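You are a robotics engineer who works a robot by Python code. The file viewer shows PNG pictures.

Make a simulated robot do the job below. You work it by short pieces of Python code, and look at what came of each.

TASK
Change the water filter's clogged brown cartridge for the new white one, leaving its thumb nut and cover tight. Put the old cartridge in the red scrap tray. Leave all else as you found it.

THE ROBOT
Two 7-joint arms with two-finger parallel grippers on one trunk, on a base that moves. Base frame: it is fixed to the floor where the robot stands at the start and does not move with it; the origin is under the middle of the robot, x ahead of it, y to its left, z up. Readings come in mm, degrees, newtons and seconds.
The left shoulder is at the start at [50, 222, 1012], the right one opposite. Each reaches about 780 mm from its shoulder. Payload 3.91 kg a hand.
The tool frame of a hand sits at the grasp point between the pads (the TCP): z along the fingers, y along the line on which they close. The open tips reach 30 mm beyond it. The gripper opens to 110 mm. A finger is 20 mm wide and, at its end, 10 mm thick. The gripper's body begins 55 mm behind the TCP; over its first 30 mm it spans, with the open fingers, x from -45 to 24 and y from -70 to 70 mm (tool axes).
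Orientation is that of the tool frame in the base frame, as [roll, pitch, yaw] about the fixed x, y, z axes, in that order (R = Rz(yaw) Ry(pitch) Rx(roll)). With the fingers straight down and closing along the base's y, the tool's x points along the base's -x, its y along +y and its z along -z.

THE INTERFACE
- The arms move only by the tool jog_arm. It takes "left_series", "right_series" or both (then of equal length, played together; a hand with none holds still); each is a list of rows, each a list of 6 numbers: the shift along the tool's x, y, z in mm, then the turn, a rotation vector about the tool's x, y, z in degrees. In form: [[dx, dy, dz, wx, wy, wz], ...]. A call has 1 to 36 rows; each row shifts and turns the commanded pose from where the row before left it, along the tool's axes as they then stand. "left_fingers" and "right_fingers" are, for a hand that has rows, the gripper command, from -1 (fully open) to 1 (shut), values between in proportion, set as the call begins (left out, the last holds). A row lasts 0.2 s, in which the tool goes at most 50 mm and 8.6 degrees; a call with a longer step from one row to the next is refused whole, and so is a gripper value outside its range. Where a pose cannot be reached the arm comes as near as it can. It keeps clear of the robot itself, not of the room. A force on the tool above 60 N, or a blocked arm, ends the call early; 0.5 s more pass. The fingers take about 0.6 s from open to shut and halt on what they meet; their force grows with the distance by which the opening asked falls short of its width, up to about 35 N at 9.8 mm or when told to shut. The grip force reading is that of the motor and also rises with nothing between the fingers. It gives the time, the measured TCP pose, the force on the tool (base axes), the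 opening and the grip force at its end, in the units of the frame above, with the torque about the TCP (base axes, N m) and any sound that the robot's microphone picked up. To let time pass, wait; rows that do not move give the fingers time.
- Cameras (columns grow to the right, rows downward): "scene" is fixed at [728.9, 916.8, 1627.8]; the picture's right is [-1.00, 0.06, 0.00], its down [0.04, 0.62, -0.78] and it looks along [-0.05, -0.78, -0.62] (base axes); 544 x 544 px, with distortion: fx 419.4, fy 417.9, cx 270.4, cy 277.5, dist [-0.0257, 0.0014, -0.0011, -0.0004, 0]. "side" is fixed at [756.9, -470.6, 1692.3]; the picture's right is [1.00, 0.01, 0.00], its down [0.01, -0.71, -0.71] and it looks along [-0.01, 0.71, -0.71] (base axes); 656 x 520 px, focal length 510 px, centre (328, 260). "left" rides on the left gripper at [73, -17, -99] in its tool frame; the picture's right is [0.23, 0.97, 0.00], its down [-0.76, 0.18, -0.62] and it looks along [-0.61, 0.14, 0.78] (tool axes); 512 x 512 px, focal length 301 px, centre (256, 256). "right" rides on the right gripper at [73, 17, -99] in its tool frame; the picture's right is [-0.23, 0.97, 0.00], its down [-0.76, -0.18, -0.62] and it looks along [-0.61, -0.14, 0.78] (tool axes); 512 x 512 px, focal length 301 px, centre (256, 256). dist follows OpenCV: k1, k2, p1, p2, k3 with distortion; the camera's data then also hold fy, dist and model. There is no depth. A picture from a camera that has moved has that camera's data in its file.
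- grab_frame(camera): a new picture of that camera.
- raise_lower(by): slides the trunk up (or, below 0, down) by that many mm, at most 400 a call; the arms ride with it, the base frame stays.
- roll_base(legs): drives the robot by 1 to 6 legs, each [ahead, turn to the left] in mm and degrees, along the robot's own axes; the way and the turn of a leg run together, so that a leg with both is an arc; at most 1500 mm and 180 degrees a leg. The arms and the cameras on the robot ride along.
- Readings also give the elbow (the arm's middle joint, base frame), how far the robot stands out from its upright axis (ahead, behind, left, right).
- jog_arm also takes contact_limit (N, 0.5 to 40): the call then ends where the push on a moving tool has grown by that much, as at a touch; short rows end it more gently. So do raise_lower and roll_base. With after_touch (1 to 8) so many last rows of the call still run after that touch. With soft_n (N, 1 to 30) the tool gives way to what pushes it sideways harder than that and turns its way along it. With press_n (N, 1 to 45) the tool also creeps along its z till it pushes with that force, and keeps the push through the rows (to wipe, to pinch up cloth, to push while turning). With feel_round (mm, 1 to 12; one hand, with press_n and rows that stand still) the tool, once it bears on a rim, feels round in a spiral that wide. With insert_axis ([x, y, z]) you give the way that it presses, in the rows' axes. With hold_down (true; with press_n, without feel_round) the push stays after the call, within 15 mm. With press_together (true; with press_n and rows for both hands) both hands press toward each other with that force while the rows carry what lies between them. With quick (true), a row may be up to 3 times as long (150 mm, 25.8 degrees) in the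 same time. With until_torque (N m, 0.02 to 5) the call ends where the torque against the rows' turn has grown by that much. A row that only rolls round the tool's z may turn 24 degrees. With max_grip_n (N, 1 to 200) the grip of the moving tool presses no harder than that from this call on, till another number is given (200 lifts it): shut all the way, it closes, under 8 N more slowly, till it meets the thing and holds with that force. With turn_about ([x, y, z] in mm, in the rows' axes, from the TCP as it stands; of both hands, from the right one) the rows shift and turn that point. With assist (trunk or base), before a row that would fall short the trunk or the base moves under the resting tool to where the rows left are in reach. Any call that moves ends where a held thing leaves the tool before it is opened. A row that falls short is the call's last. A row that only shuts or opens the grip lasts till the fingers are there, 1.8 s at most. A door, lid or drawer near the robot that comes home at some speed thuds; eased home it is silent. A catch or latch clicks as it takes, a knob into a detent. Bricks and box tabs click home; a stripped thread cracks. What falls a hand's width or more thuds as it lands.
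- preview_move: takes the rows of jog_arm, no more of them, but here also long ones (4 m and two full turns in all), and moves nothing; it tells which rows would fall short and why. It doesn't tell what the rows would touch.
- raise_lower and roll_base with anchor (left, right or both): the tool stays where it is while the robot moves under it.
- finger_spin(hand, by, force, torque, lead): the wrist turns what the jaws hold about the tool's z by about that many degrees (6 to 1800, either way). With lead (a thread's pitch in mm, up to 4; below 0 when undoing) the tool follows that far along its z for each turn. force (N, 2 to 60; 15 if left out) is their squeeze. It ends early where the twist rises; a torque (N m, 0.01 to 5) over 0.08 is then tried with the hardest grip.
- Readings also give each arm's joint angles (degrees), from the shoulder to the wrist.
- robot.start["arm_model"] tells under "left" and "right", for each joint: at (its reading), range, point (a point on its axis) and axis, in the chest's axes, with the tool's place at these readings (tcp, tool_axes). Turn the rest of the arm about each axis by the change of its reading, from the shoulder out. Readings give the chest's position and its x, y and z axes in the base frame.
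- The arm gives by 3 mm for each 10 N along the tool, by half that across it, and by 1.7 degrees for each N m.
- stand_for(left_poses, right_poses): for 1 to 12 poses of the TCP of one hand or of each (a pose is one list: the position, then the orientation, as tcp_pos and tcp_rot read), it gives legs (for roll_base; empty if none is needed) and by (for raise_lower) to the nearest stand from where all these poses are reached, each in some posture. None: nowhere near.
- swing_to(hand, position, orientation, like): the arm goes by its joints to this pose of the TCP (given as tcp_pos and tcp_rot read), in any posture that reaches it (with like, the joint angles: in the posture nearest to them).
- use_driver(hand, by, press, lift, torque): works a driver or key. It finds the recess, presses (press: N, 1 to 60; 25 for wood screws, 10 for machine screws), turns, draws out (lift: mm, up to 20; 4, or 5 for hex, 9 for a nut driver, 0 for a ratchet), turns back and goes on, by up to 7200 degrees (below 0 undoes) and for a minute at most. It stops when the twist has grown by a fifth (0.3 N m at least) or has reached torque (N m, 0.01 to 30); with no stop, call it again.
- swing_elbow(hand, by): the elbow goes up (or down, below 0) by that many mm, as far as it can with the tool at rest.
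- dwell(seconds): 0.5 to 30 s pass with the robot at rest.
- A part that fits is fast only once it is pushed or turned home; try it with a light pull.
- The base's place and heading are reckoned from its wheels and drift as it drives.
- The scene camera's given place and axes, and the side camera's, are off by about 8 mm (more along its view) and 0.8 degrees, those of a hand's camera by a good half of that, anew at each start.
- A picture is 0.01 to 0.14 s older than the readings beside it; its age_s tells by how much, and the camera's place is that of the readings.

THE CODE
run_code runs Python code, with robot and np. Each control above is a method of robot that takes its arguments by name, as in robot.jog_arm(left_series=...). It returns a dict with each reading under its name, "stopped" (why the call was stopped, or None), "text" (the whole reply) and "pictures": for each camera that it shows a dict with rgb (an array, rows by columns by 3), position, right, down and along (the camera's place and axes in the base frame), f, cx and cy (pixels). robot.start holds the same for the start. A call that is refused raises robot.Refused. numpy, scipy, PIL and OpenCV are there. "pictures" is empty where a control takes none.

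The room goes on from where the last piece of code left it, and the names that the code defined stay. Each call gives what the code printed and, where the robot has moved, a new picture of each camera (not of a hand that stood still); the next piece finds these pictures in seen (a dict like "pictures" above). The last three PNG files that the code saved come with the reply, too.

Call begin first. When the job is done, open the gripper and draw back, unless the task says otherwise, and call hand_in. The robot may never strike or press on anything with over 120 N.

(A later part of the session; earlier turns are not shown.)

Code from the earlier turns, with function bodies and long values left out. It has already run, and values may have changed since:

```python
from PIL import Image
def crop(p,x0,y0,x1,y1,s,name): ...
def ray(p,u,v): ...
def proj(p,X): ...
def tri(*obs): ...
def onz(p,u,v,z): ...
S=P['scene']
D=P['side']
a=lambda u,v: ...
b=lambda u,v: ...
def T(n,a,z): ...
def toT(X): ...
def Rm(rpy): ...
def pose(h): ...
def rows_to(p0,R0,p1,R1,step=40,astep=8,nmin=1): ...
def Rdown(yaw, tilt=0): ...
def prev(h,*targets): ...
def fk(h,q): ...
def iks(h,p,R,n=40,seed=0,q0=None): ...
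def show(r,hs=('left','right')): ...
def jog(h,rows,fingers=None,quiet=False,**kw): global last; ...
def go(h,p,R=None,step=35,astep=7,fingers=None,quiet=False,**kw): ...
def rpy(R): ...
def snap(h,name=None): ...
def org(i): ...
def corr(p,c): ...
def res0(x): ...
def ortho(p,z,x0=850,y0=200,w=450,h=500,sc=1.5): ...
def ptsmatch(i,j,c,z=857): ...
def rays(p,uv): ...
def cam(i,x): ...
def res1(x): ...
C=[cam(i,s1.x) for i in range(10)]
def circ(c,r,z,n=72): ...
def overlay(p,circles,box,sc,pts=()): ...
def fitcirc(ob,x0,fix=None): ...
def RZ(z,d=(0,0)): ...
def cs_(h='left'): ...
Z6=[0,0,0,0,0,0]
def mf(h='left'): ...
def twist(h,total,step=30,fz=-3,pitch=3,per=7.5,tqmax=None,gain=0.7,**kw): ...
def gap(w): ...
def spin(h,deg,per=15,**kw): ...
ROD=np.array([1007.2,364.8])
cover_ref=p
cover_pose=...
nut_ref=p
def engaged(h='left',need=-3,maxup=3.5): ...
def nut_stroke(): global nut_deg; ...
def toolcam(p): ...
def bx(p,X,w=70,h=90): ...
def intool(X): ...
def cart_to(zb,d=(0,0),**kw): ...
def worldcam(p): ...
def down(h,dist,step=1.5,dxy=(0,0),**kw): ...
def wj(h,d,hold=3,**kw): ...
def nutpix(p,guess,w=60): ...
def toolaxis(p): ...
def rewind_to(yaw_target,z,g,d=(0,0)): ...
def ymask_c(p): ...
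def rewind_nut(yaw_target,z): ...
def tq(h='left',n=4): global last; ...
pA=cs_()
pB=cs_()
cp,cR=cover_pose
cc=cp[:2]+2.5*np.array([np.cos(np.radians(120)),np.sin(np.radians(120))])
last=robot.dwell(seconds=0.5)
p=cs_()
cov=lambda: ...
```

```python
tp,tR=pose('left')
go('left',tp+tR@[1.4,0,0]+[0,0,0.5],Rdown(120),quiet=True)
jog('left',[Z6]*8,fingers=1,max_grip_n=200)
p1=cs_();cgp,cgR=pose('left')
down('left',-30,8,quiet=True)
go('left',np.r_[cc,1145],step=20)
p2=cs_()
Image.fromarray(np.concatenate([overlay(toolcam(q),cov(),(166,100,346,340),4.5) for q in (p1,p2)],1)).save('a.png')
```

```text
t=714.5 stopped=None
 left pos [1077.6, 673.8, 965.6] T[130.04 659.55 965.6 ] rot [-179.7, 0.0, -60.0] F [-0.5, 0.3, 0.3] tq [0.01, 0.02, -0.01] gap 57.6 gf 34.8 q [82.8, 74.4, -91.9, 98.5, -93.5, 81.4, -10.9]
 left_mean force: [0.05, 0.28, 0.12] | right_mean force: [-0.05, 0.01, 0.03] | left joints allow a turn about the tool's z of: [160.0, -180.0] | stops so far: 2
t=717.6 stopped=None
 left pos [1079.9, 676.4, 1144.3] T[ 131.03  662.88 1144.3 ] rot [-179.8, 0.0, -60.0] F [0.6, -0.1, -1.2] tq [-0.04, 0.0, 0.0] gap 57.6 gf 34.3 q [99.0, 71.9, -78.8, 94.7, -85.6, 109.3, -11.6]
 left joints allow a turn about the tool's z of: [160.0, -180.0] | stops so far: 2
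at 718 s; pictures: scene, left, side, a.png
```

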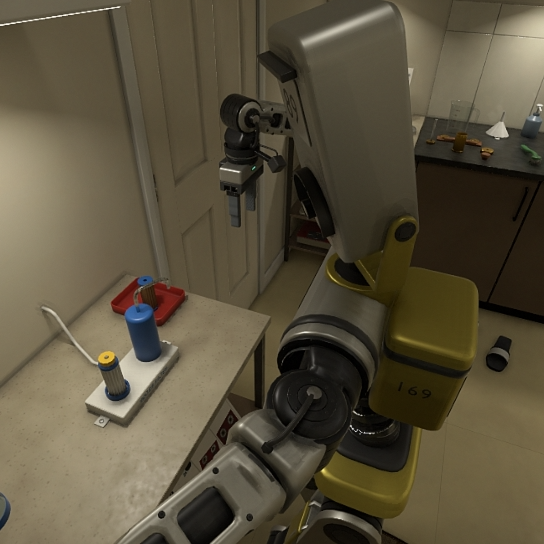

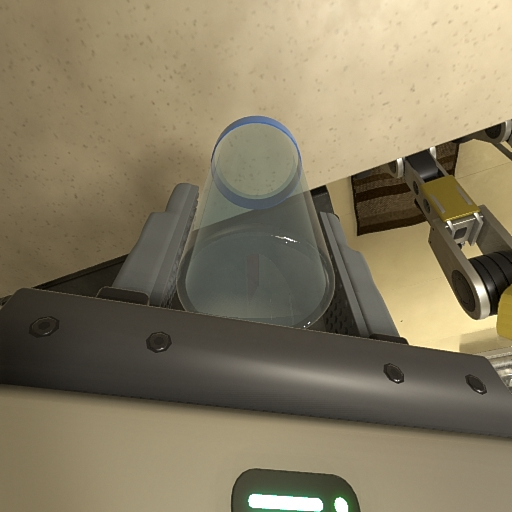

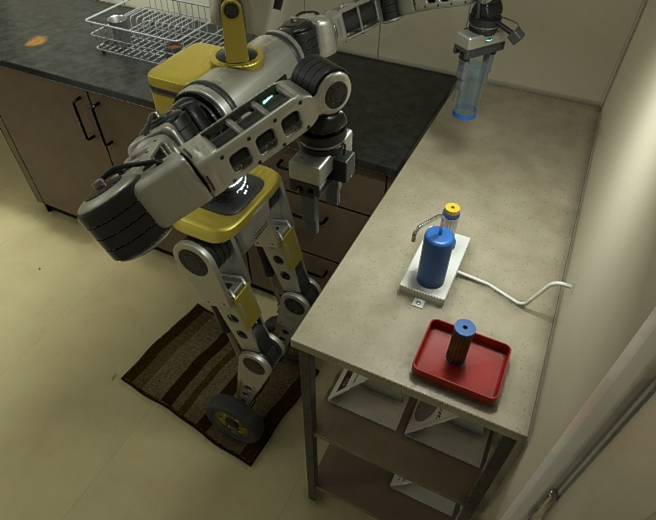

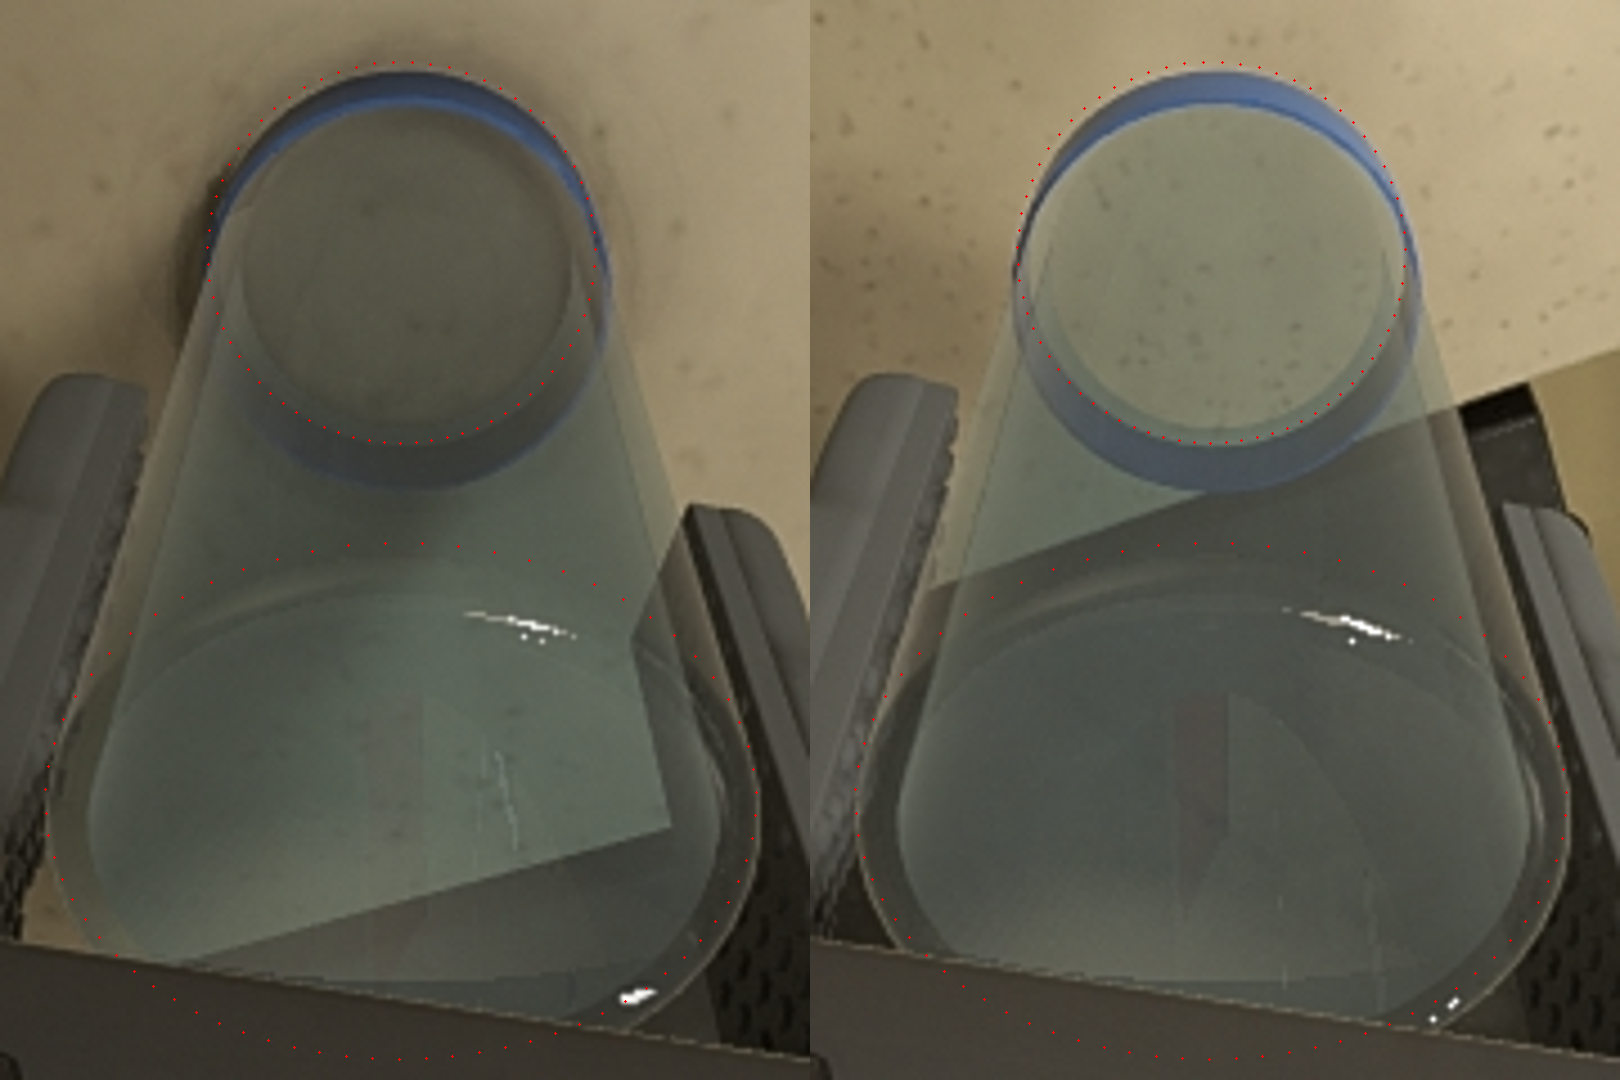

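```python
go('left',RZ(1145),Rdown(170),step=25,quiet=True)
Rv=Rdown(228);off=-(Rv@[-0.8,0.6,0])[:2]
go('left',RZ(1115,off),Rv,step=10,quiet=True)
go('left',RZ(1020,off),Rv,step=5,contact_limit=3)
last=robot.dwell(seconds=0.5);p=cs_();show(last,('left',))
h=p['tcp'][2]
Image.fromarray(overlay(toolcam(p),[circ((0,0),24.5,h-902),circ((0,0),15.5,h-998)],(186,90,326,280),6)).save('a.png')
```

```text
t=727.5 stopped=None
 left pos [1006.5, 365.0, 1020.3] T[ 196.11  349.64 1020.3 ] rot [179.9, -0.1, 47.9] F [-0.1, 0.0, -0.8] tq [-0.01, 0.02, -0.01] gap 57.6 gf 34.5 q [92.5, 26.7, -94.9, 88.0, -87.7, 86.2, 133.9]
 left joints allow a turn about the tool's z of: [300.0, -40.0] | stops so far: 2
t=728.0 stopped=None
 left pos [1006.5, 365.1, 1020.3] T[ 196.07  349.73 1020.3 ] rot [180.0, -0.1, 47.9] F [-0.9, -0.3, -1.5] tq [-0.01, -0.01, 0.0] gap 57.6 gf 34.9 q [92.5, 26.7, -94.9, 88.0, -87.7, 86.2, 133.8]
 left_mean force: [0.2, 0.31, -1.28] | right_mean force: [0.13, 0.49, 0.21] | stops so far: 2
at 728 s; pictures: scene, left, side, a.png
```

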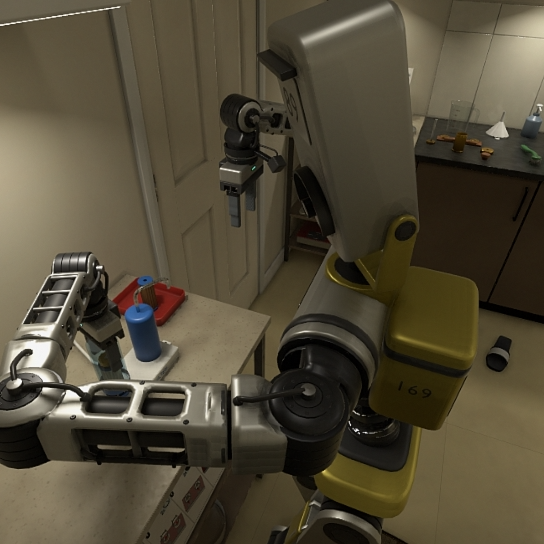

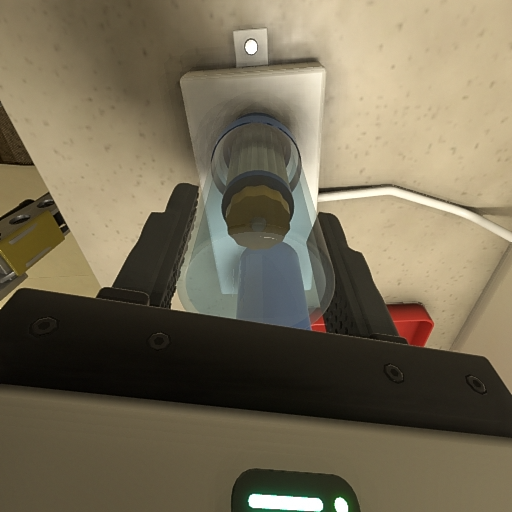

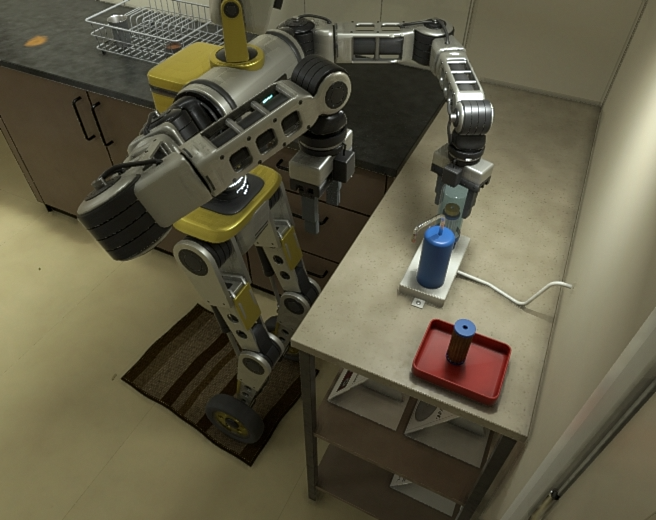

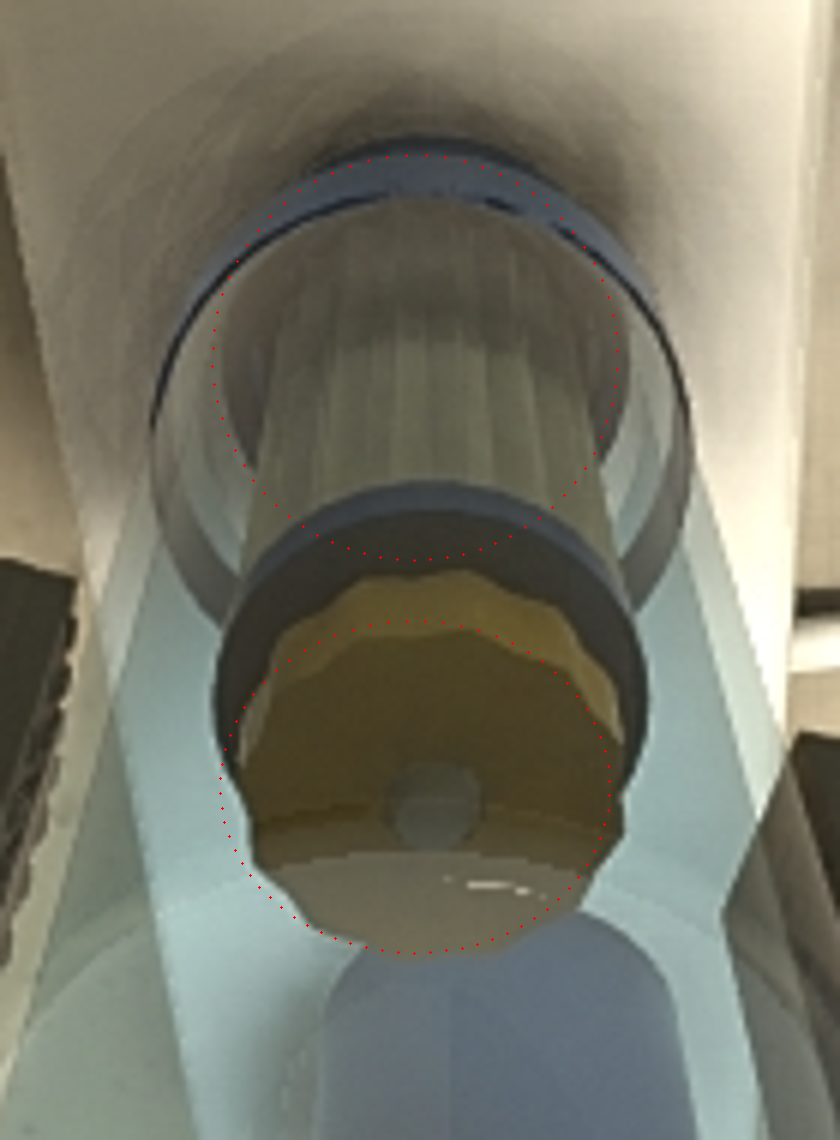

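```python
jog('left',[[0,0.5,0,0,0,0]],quiet=True)
down('left',22,1.0,contact_limit=3)
wj('left',[0,0,-0.8]);wj('left',[0,0,-0.8])
p=cs_();h=p['tcp'][2]
Image.fromarray(overlay(toolcam(p),[circ((0,0),24.5,h-902),circ((0,0),15.5,h-998)],(186,90,326,290),5)).save('a.png')
```

```text
t=732.6 stopped=stopped in row 19 (left hand): the force on the tool changed by as much as was asked; the commanded pose now lies on the row's line, as far along as the tool got
 left pos [1009.1, 365.4, 1002.3] T[ 198.3  351.1 1002.3] rot [-179.8, 0.0, 47.8] F [0.8, 0.3, 0.1] tq [0.12, 0.02, 0.03] gap 57.4 gf 34.6 q [90.7, 26.4, -95.8, 87.4, -89.0, 84.6, 133.6]
 left joints allow a turn about the tool's z of: [300.0, -30.0] | stops so far: 2 | stopped in row 19 (left hand): the force on the tool changed by as much as was asked; the commanded pose now lies on the row's line, as far along as the tool got
[1009.1, 365.4, 1002.3] [-179.8, 0.0, 47.8] F [1.09 0.   0.35] tq [0.06, 0.01, 0.03] 57.4
[1009.1, 365.4, 1002.3] [-179.8, 0.0, 47.8] F [-0.12  0.22  2.32] tq [0.05, 0.06, 0.02] 57.4
at 734 s; pictures: scene, left, side, a.png
```

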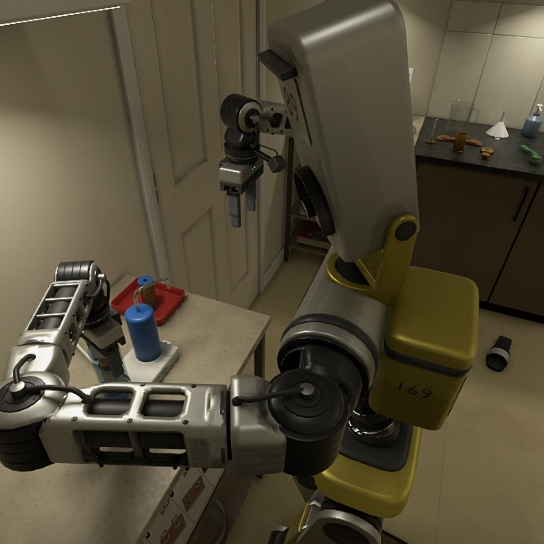

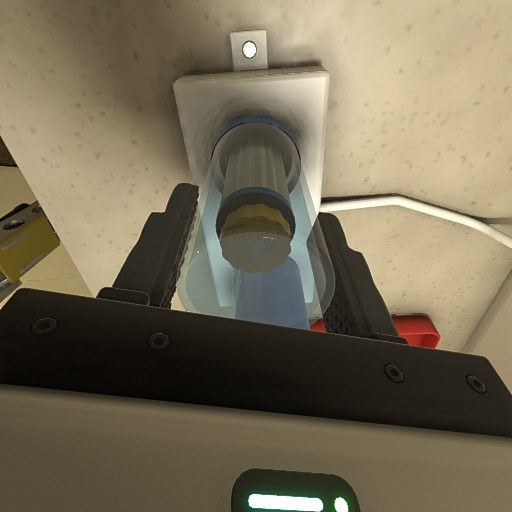

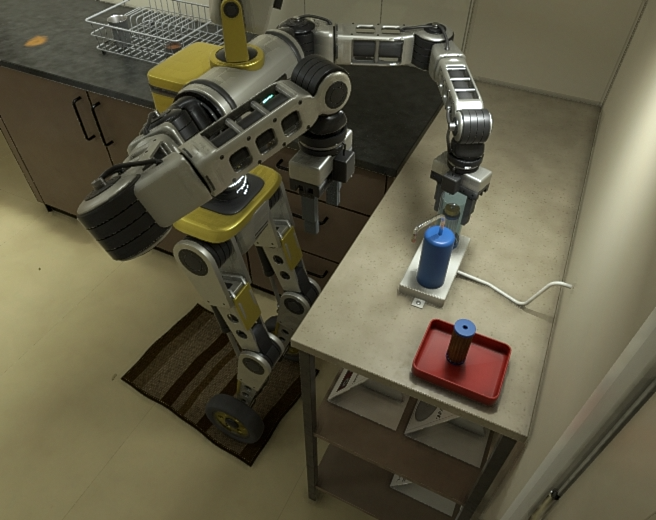

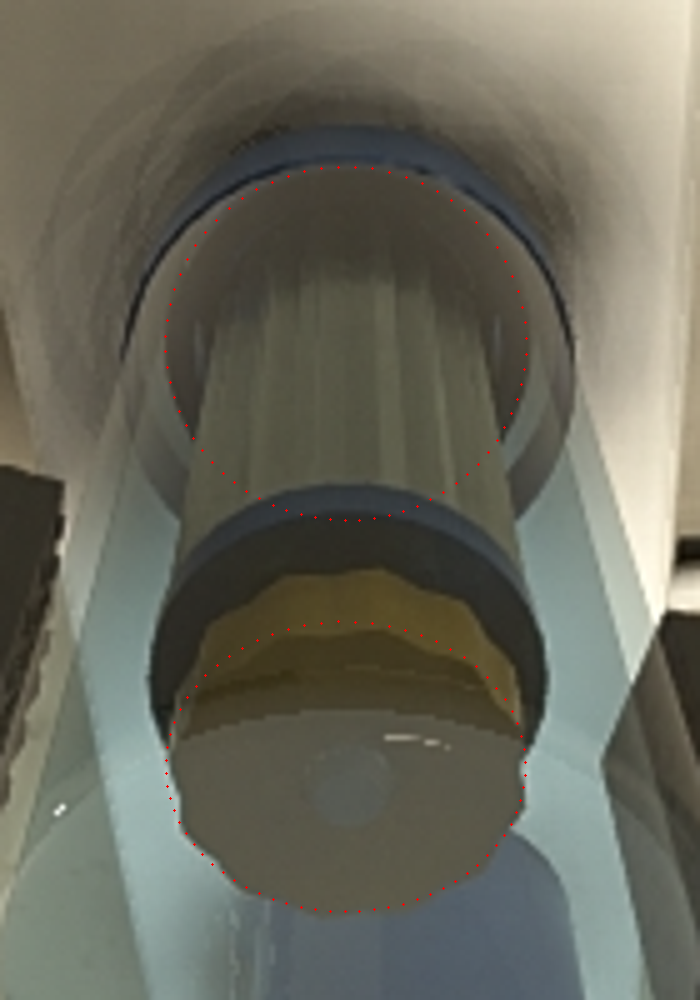

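```python
twist('left',270,step=30,fz=3,pitch=3,per=7.5,tqmax=0.2,until_torque=0.3)
cov_in=270
if not last['stopped']:
    print('engaged',engaged(need=-4,maxup=6),last['left_tcp_pos'],mf())
```

```text
[1009.4, 365.0, 1002.1] [-179.9, 0.0, 17.8] F [ 0.76 -2.99  1.96] tq [0.04, 0.03, 0.01] q7 103.5 57.4 []
[1008.6, 365.2, 1002.0] [180.0, 0.1, -12.4] F [ 1.05 -3.5   2.77] tq [0.03, 0.04, 0.07] q7 73.2 57.4 []
[1007.6, 363.5, 1002.5] [-179.9, 0.0, -42.3] F [ 0.31 -3.5   2.82] tq [0.02, 0.02, 0.07] q7 43.4 57.4 []
[1007.1, 363.2, 1002.2] [-179.9, 0.1, -72.3] F [ 0.7  -2.67  5.13] tq [0.03, 0.04, 0.07] q7 13.5 57.4 []
[1007.6, 363.6, 999.8] [-179.9, 0.1, -102.6] F [-1.71  0.65  3.27] tq [-0.04, -0.06, 0.03] q7 -16.7 57.4 []
[1006.6, 362.8, 1001.0] [-179.8, 0.0, -132.4] F [-1.3   0.34  3.44] tq [-0.02, 0.0, 0.06] q7 -46.5 57.4 []
[1006.3, 363.3, 1000.8] [-180.0, 0.0, -162.5] F [-3.5   0.77  3.14] tq [-0.04, -0.07, 0.04] q7 -76.6 57.4 []
[1005.7, 363.5, 1000.4] [-179.9, 0.0, 167.7] F [-3.72  3.16  3.2 ] tq [-0.07, -0.08, 0.07] q7 -106.5 57.4 []
[1006.2, 365.5, 999.8] [-179.9, 0.0, 137.7] F [-1.31  3.05  3.13] tq [-0.07, -0.07, 0.05] q7 -136.4 57.4 []
engaged True [1006.3, 365.5, 999.8] [-2.06  1.93 -4.83]
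at 752 s; pictures: scene, left, side
```

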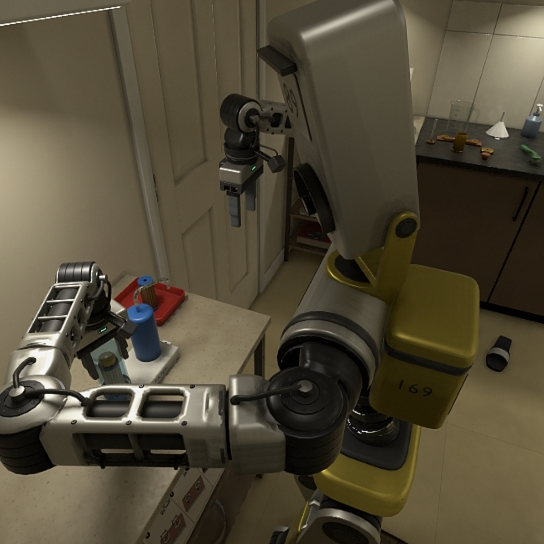

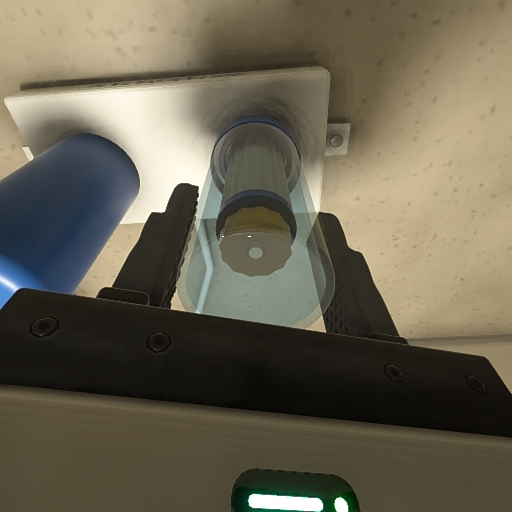

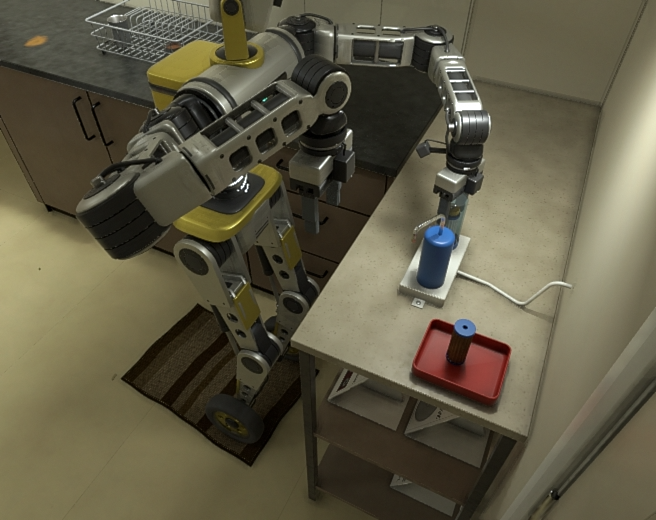

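```python
def rewind_cover(yaw_target,z):
    jog('left',[Z6]*3,fingers=gap(80),quiet=True)
    yaw=(last['left_tcp_rot'][2]-180+70)%360-70
    spin('left',yaw-yaw_target,per=20,quiet=True)
    go('left',RZ(z),Rdown(yaw_target),quiet=True);jog('left',[Z6]*2,quiet=True)
    for it in range(2):
        p=cs_();h=p['tcp'][2]
        # the nut, seen through the cover, marks the axis
        if np.linalg.norm(p['tcp'][:2]-ROD)<1.0:break
        go('left',RZ(z),Rdown(yaw_target),quiet=True);jog('left',[Z6]*2,quiet=True)
    jog('left',[Z6]*5,fingers=1,quiet=True);print('grip',last['left_tcp_pos'],last['left_tcp_rot'],last['left_finger_gap'],last['left_finger_force'],mf())
wj('left',[0,0,-1.5])
for i in range(2):
    rewind_cover(228,1002.5-3*cov_in/360)
    twist('left',270,step=45,fz=2,pitch=3,per=9,tqmax=0.2,until_torque=0.3);cov_in+=270
    if last['stopped'] or abs(last['left_ft_torque'][2])>0.2:break
```

```text
[1006.3, 365.5, 999.8] [-180.0, 0.0, 137.5] F [-2.33  2.59 -1.05] tq [-0.12, -0.03, -0.04] 57.4
grip [1007.0, 364.3, 999.9] [179.9, 0.0, 47.9] 57.1 34.8 [ 0.39 -0.43 -0.07]
[1006.9, 364.4, 999.5] [180.0, 0.1, 2.8] F [0.28 0.09 2.62] tq [0.02, -0.03, 0.06] q7 88.8 57.1 []
[1008.6, 364.7, 998.4] [179.9, 0.0, -42.2] F [ 0.21 -0.18  3.21] tq [0.02, 0.03, 0.05] q7 43.6 57.1 []
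[1008.8, 364.8, 998.1] [-180.0, 0.1, -87.2] F [ 0.26 -0.16  0.5 ] tq [0.01, 0.0, -0.03] q7 -1.3 57.1 []
[1007.7, 364.3, 998.1] [179.9, 0.0, -132.3] F [ 0.22  0.01 -0.19] tq [0.0, 0.01, -0.05] q7 -46.4 57.1 []
[1007.7, 364.2, 997.7] [179.9, 0.0, -177.1] F [ 0.9  -0.34  2.3 ] tq [0.0, 0.02, 0.03] q7 -91.4 57.1 []
[1008.3, 365.3, 997.9] [179.9, 0.0, 137.6] F [0.61 0.09 2.71] tq [0.0, 0.01, 0.01] q7 -136.6 57.1 []
grip [1008.6, 366.0, 998.4] [-179.9, -0.2, 47.9] 57.4 34.7 [-0.05  0.41 -0.01]
[1008.3, 365.1, 998.9] [-179.9, -0.1, 2.5] F [ 1.55 -2.22  2.01] tq [0.03, -0.22, 0.07] q7 88.2 57.4 []
[1008.8, 364.6, 997.1] [179.9, -0.2, -42.5] F [-0.44 -4.13  1.82] tq [0.06, -0.27, 0.05] q7 43.1 57.4 []
[1006.7, 363.3, 997.2] [-180.0, -0.3, -87.6] F [-1.36 -4.97  2.9 ] tq [0.06, -0.01, 0.03] q7 -1.9 57.4 []
[1006.8, 363.2, 997.4] [-179.9, -0.1, -132.7] F [-3.54 -1.32  1.43] tq [-0.01, -0.05, 0.04] q7 -46.9 57.4 []
[1007.4, 364.5, 997.3] [-179.9, -0.1, -177.6] F [-3.87  1.55  3.36] tq [0.01, -0.08, 0.04] q7 -91.8 57.4 []
[1005.4, 365.0, 996.5] [-179.9, -0.2, 137.5] F [-1.74  2.83  1.99] tq [-0.07, -0.02, 0.01] q7 -136.8 57.4 []
at 789 s; pictures: scene, left, side
```

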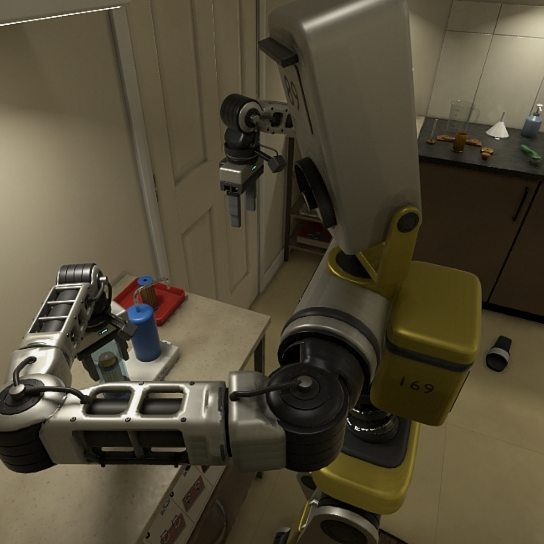

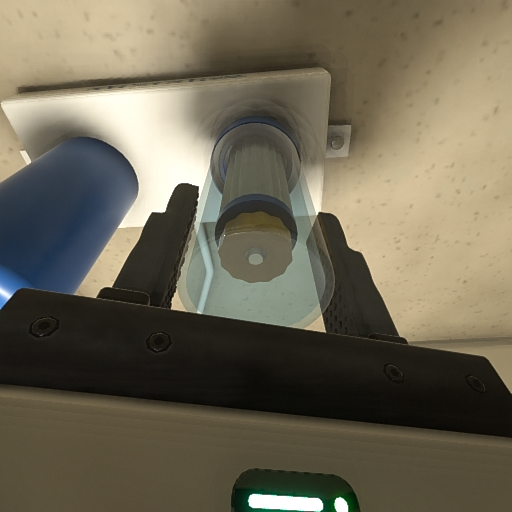

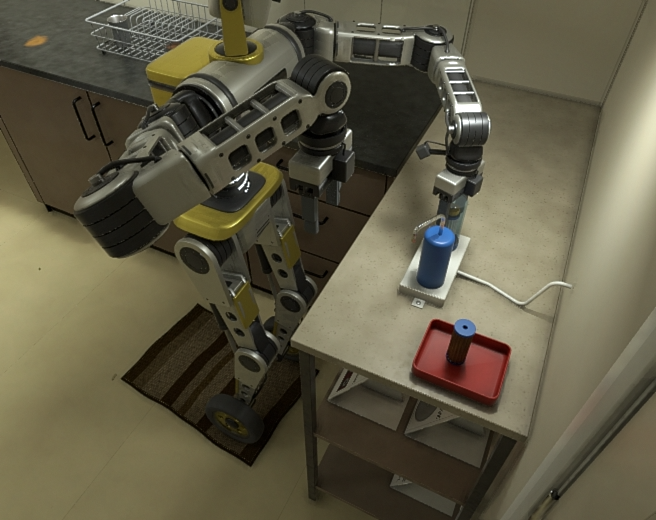

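```python
rewind_cover(228,1002.5-3*cov_in/360)
twist('left',180,step=45,fz=2,pitch=3,per=9,tqmax=0.2,until_torque=0.3);cov_in+=180
if not last['stopped'] and abs(last['left_ft_torque'][2])<0.2:
    rewind_cover(200,995)
    for k in range(24):
        t=tq(n=2) if k else 0
        if k: print('   deg',cov_in,'tq',round(t,3))
        if t>0.33:break
        st=10 if t<0.15 else 5
        twist('left',st,step=st,fz=1,pitch=3,per=2.5,until_torque=0.55);cov_in+=st
        if last['stopped']:break
```

```text
grip [1007.9, 364.8, 996.2] [-179.6, 0.2, 47.9] 57.4 35.2 [-0.11  0.11  0.03]
[1008.6, 364.0, 995.8] [-179.6, 0.3, 2.8] F [ 0.45 -3.    2.45] tq [0.06, -0.02, 0.03] q7 88.0 57.3 []
[1008.4, 363.5, 995.4] [-179.8, 0.3, -42.3] F [ 0.42 -3.93  2.18] tq [0.4, -0.07, 0.02] q7 43.1 57.3 []
[1008.1, 362.6, 995.7] [-179.8, 0.3, -87.3] F [-0.35 -2.93  3.01] tq [-0.01, -0.29, 0.02] q7 -1.5 57.4 []
[1007.6, 362.7, 995.3] [-179.8, 0.3, -132.3] F [-1.04  0.14  3.02] tq [-0.02, -0.29, 0.05] q7 -46.3 57.4 []
grip [1006.6, 364.7, 993.5] [-179.8, -0.2, 19.9] 57.2 35.1 [-1.34  1.79  0.47]
[1006.5, 364.8, 993.4] [-179.8, -0.2, 10.3] F [-1.96  2.41  0.8 ] tq [0.21, -0.02, 0.04] q7 96.0 57.2 []
   deg 1000 tq 0.02
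[1006.5, 365.0, 993.4] [-179.7, -0.3, 0.3] F [-0.02  1.16  2.4 ] tq [0.02, 0.04, 0.02] q7 86.1 57.2 []
   deg 1010 tq 0.015
[1006.5, 365.0, 993.3] [-179.9, -0.4, -9.7] F [0.06 3.01 0.84] tq [-0.05, 0.0, 0.03] q7 76.2 57.2 []
   deg 1020 tq 0.03
[1006.6, 365.2, 993.2] [-180.0, -0.3, -19.8] F [-0.73  0.24 -0.03] tq [0.01, -0.25, 0.03] q7 66.0 57.2 []
   deg 1030 tq 0.025
[1006.3, 365.1, 992.6] [-179.8, -0.2, -29.8] F [0.24 0.47 2.34] tq [0.03, 0.01, 0.0] q7 56.0 57.2 []
   deg 1040 tq 0.02
[1006.4, 365.2, 992.5] [-179.8, -0.2, -39.9] F [-0.36  2.29  0.09] tq [-0.07, 0.02, 0.02] q7 46.0 57.2 []
   deg 1050 tq 0.02
[1006.5, 365.3, 992.5] [-179.8, -0.2, -49.6] F [-1.03  0.16  0.11] tq [-0.01, -0.2, 0.12] q7 36.3 57.2 []
   deg 1060 tq 0.11
[1006.5, 365.4, 992.4] [-179.8, -0.3, -59.4] F [-0.12  0.32  0.  ] tq [-0.01, -0.01, 0.2] q7 26.4 57.2 []
   deg 1070 tq 0.21
[1006.6, 365.4, 992.3] [-179.8, -0.2, -64.2] F [-0.08  0.14  2.54] tq [0.0, 0.04, 0.31] q7 21.5 57.2 []
   deg 1075 tq 0.275
[1006.7, 365.5, 992.3] [-179.8, -0.2, -68.7] F [-0.36 -0.08  0.12] tq [0.04, 0.01, 0.58] q7 17.1 57.2 []
   deg 1080 tq 0.57
at 830 s; pictures: scene, left, side
```

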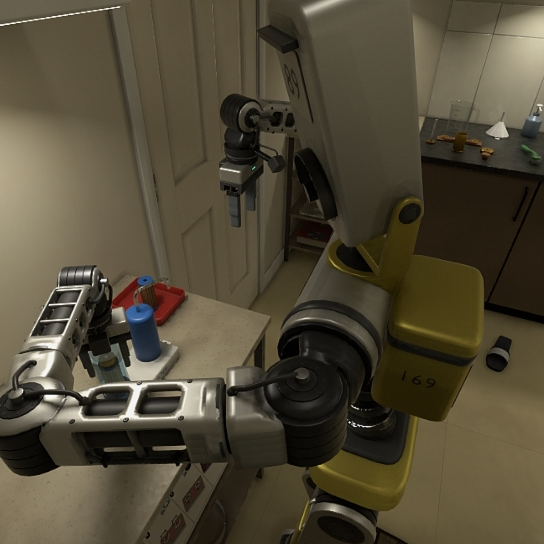

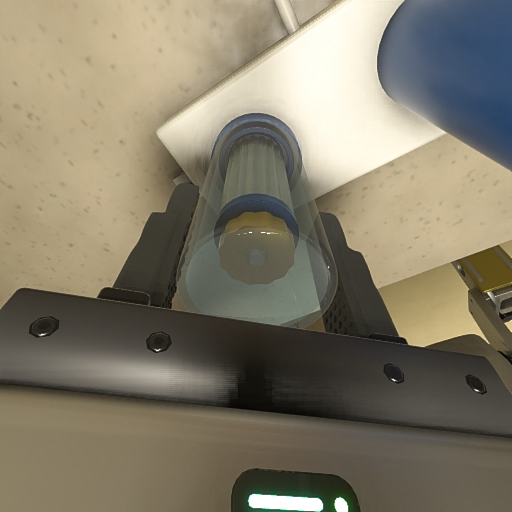

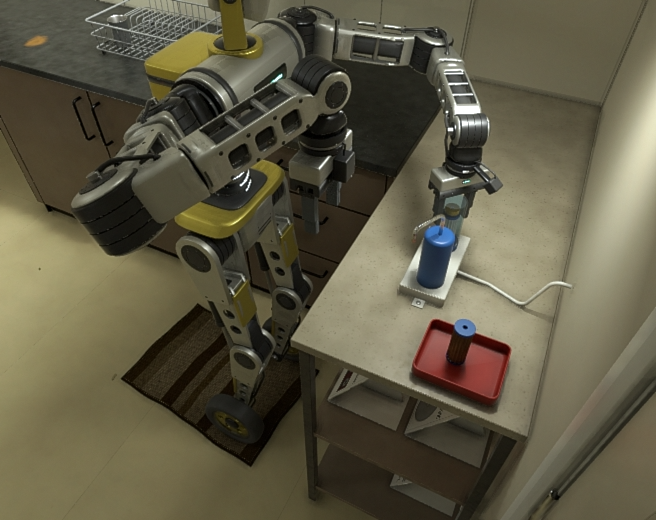

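```python
jog('left',[[0,0,0,0,0,-0.6]]+[Z6]*2,quiet=True)
jog('left',[Z6]*4,fingers=gap(90),quiet=True)
go('left',RZ(1100),step=15,quiet=True)
go('left',T(150,360,1110),Rdown(-25),step=20,fingers=-1,quiet=True)
go('left',T(120,355,1075),Rdown(-25,20),step=15,quiet=True)
last=robot.dwell(seconds=0.5);pf=cs_()
go('left',T(110,380,1150),Rdown(-25),step=20,quiet=True)
go('left',T(50,520,1200),Rdown(-25),step=25,quiet=True)
go('right',T(50,60,1200),Rdown(-25),step=20,fingers=-1,quiet=True)
last=robot.dwell(seconds=3);show(last)
cs=[circ(ROD,28.5,1016.3,48),circ(ROD,15.7,998,30)]
Image.fromarray(np.concatenate([overlay(q,cs,bx(q,RZ(965),75,110),4.5) for q in (C[8],pf)],1)).save('a.png')
sd=robot.grab_frame(camera='side')['pictures']['side']
Image.fromarray(np.concatenate([overlay(q,[],(380,170,590,420),4) for q in (D,sd)],1)).save('b.png')
```

```text
t=847.9 stopped=None
 left pos [946.4, 581.8, 1198.9] T[  50.02  520.73 1198.9 ] rot [179.8, 0.2, 155.3] F [0.1, -0.2, -0.2] tq [-0.01, -0.01, 0.01] gap 110.0 gf 0.2 q [111.8, 64.2, -77.9, 117.5, -65.6, 113.0, -120.6]
 right pos [752.4, 166.0, 1201.4] T[  49.92   61.9  1201.4 ] rot [180.0, -0.1, 155.3] F [-1.0, 0.6, 0.3] tq [0.0, 0.01, -0.01] gap 109.9 gf 0.0 q [119.4, 52.4, -86.7, 117.7, -60.8, 104.5, -110.5]
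 left_mean force: [-0.11, -0.17, -0.06] | right_mean force: [0.05, 0.05, 0.11] | stops so far: 2
at 848 s; pictures: scene, right, left, side, a.png, b.png
```

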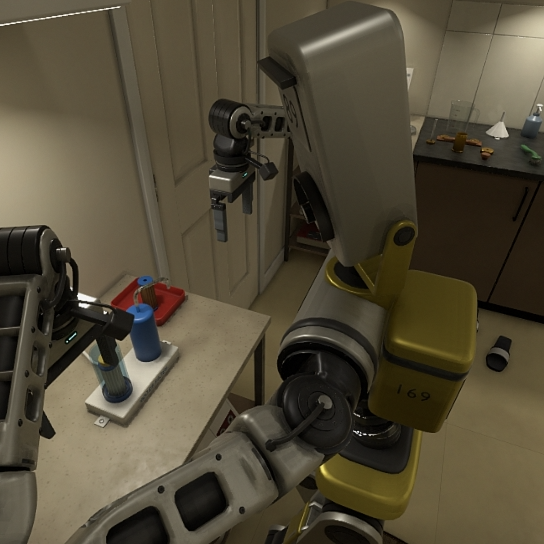

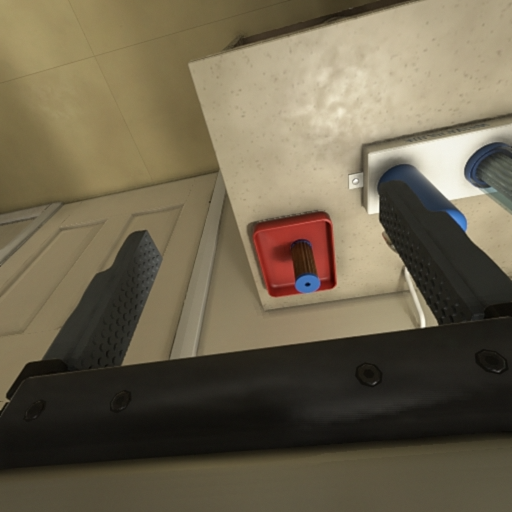

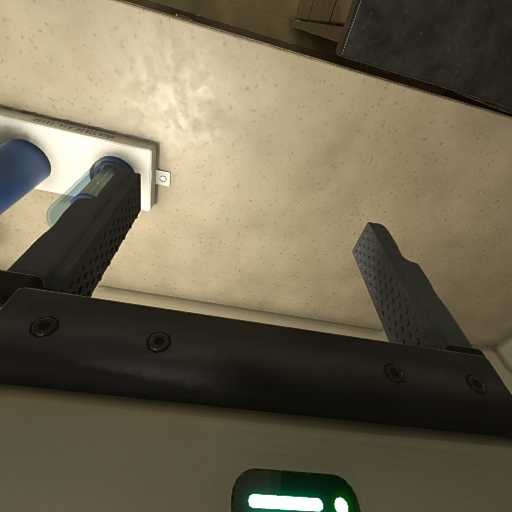

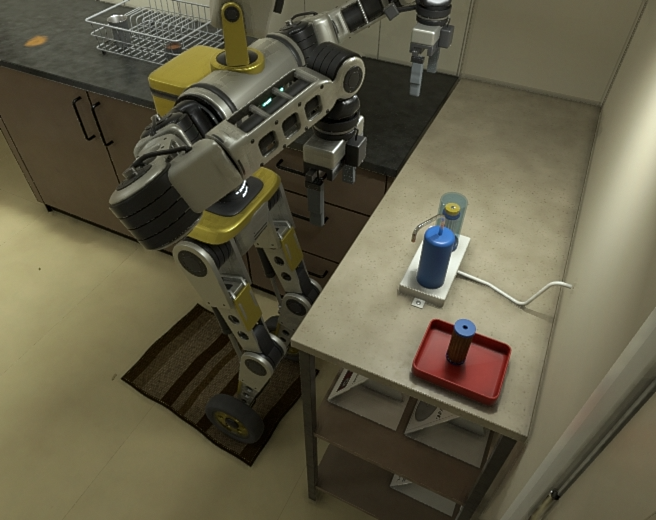

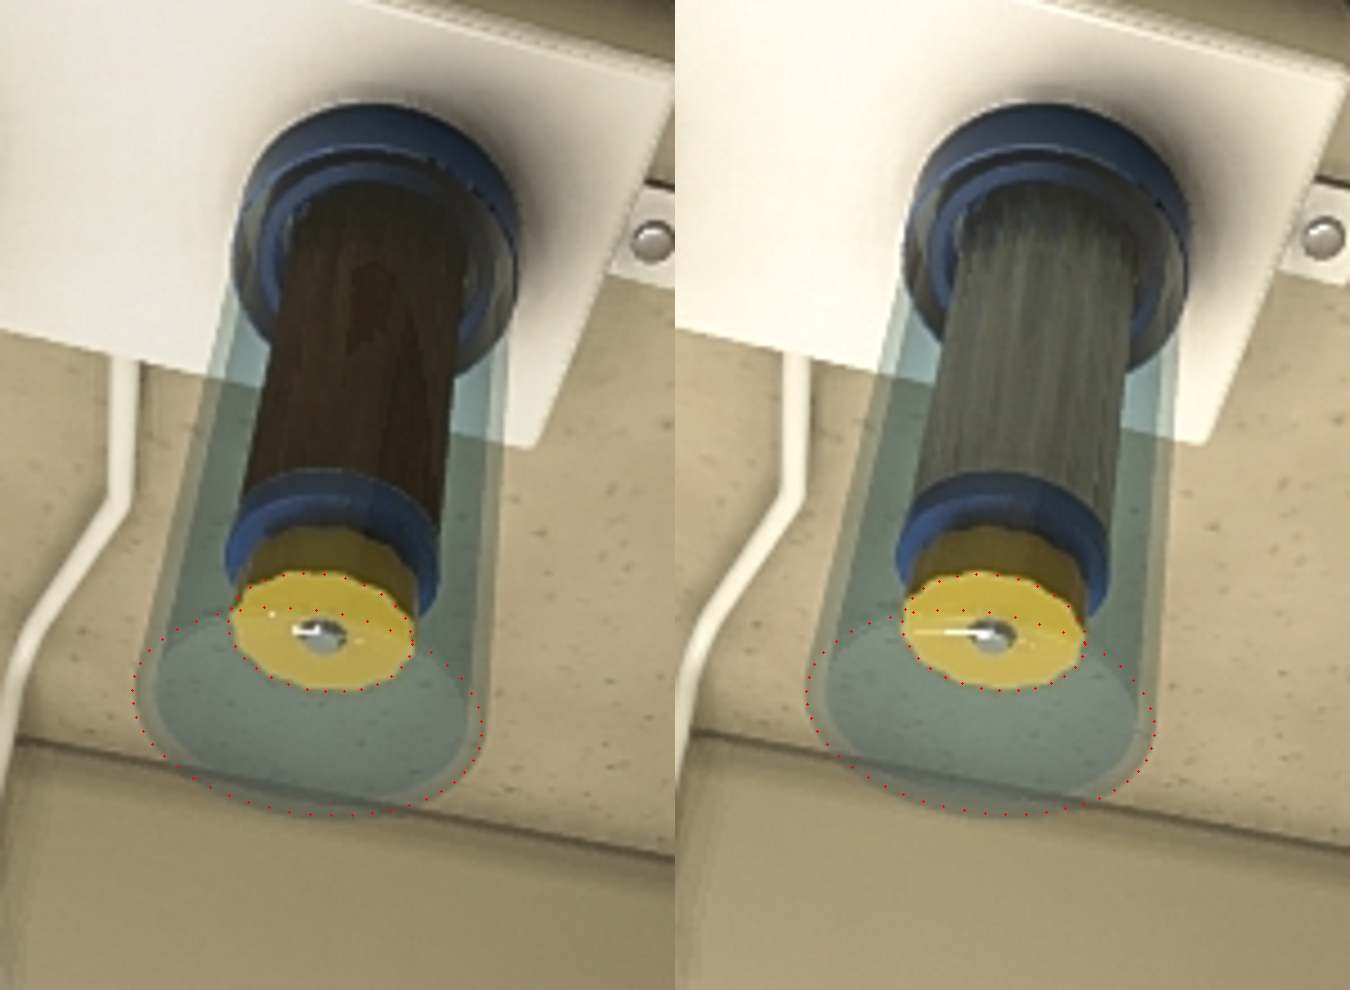

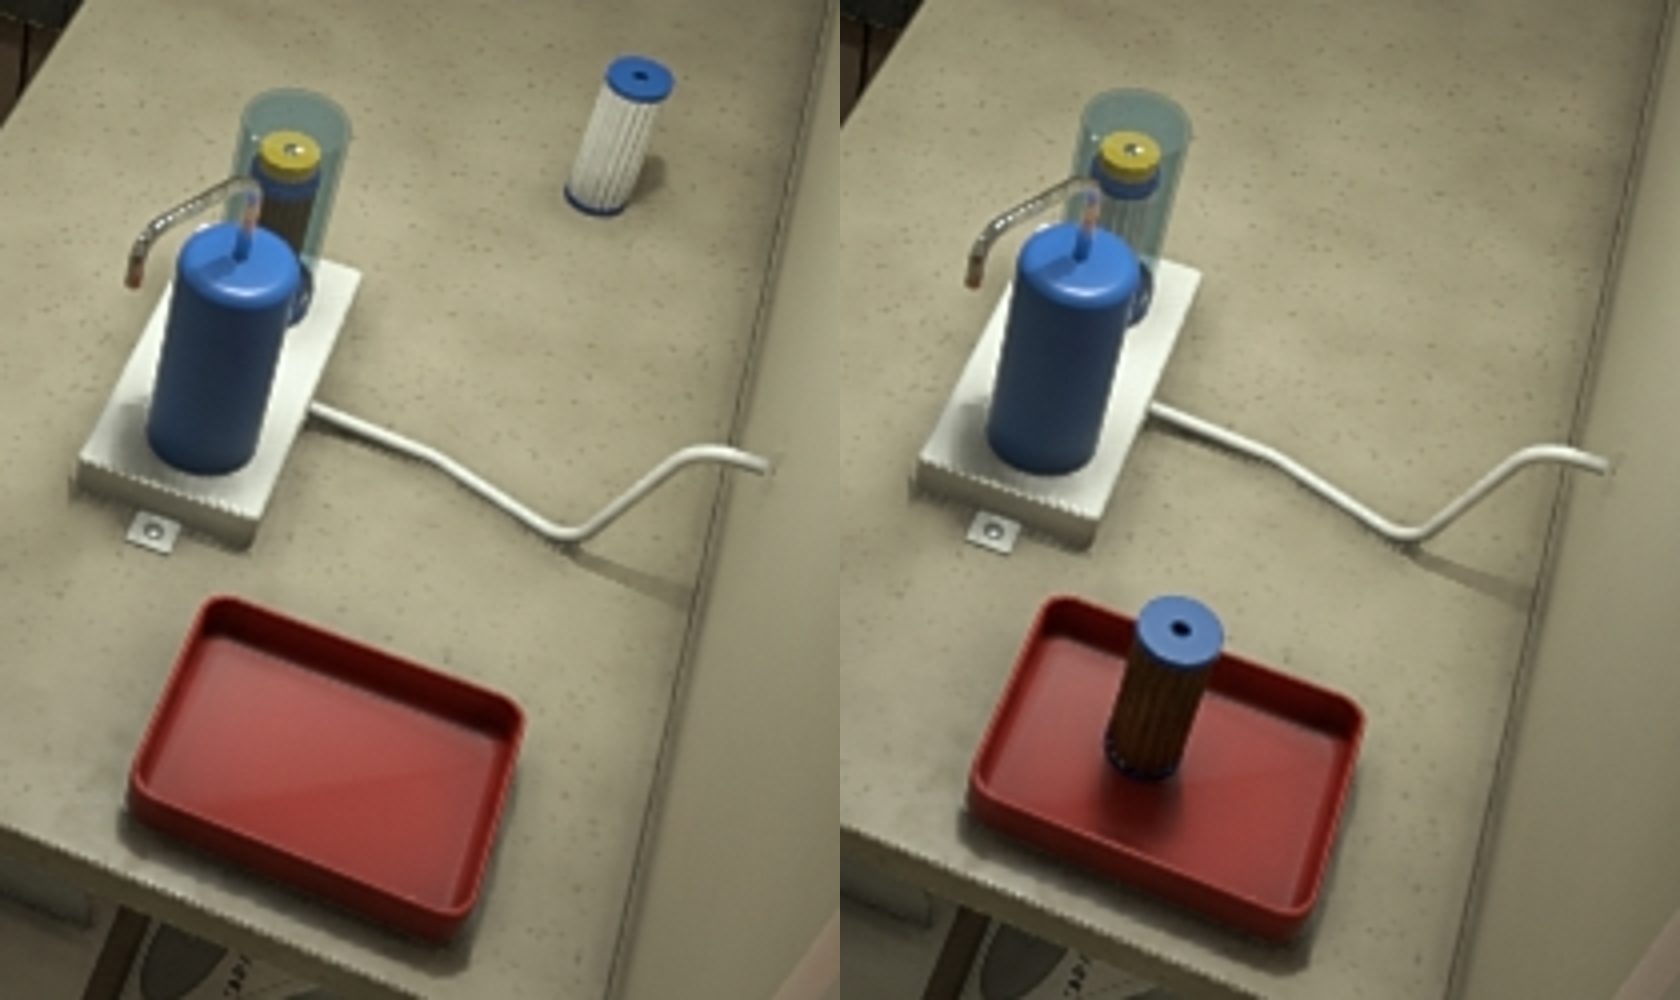

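```python
sc=robot.grab_frame(camera='scene')['pictures']['scene']
for uv in [(494,367),(505,340),(477,322)]: print(onz(sc,*uv,20))
Image.fromarray(np.concatenate([overlay(q,[],(394,90,544,400),3) for q in (S,sc)],1)).save('a.png')
```

```text
[-439.24 -326.98   20.  ]
[-582.08 -496.99   20.  ]
[-493.78 -636.71   20.  ]
at 848 s; pictures: a.png
```

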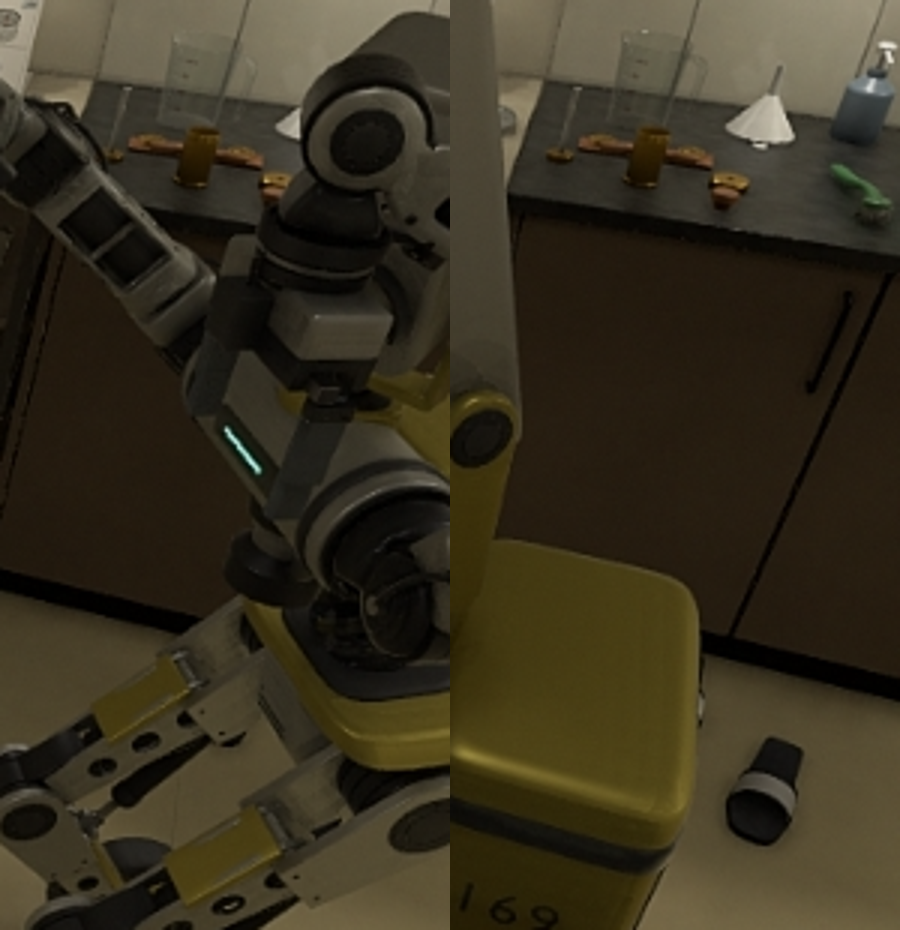

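Request:
hand_in()

```text
Handed in.
```

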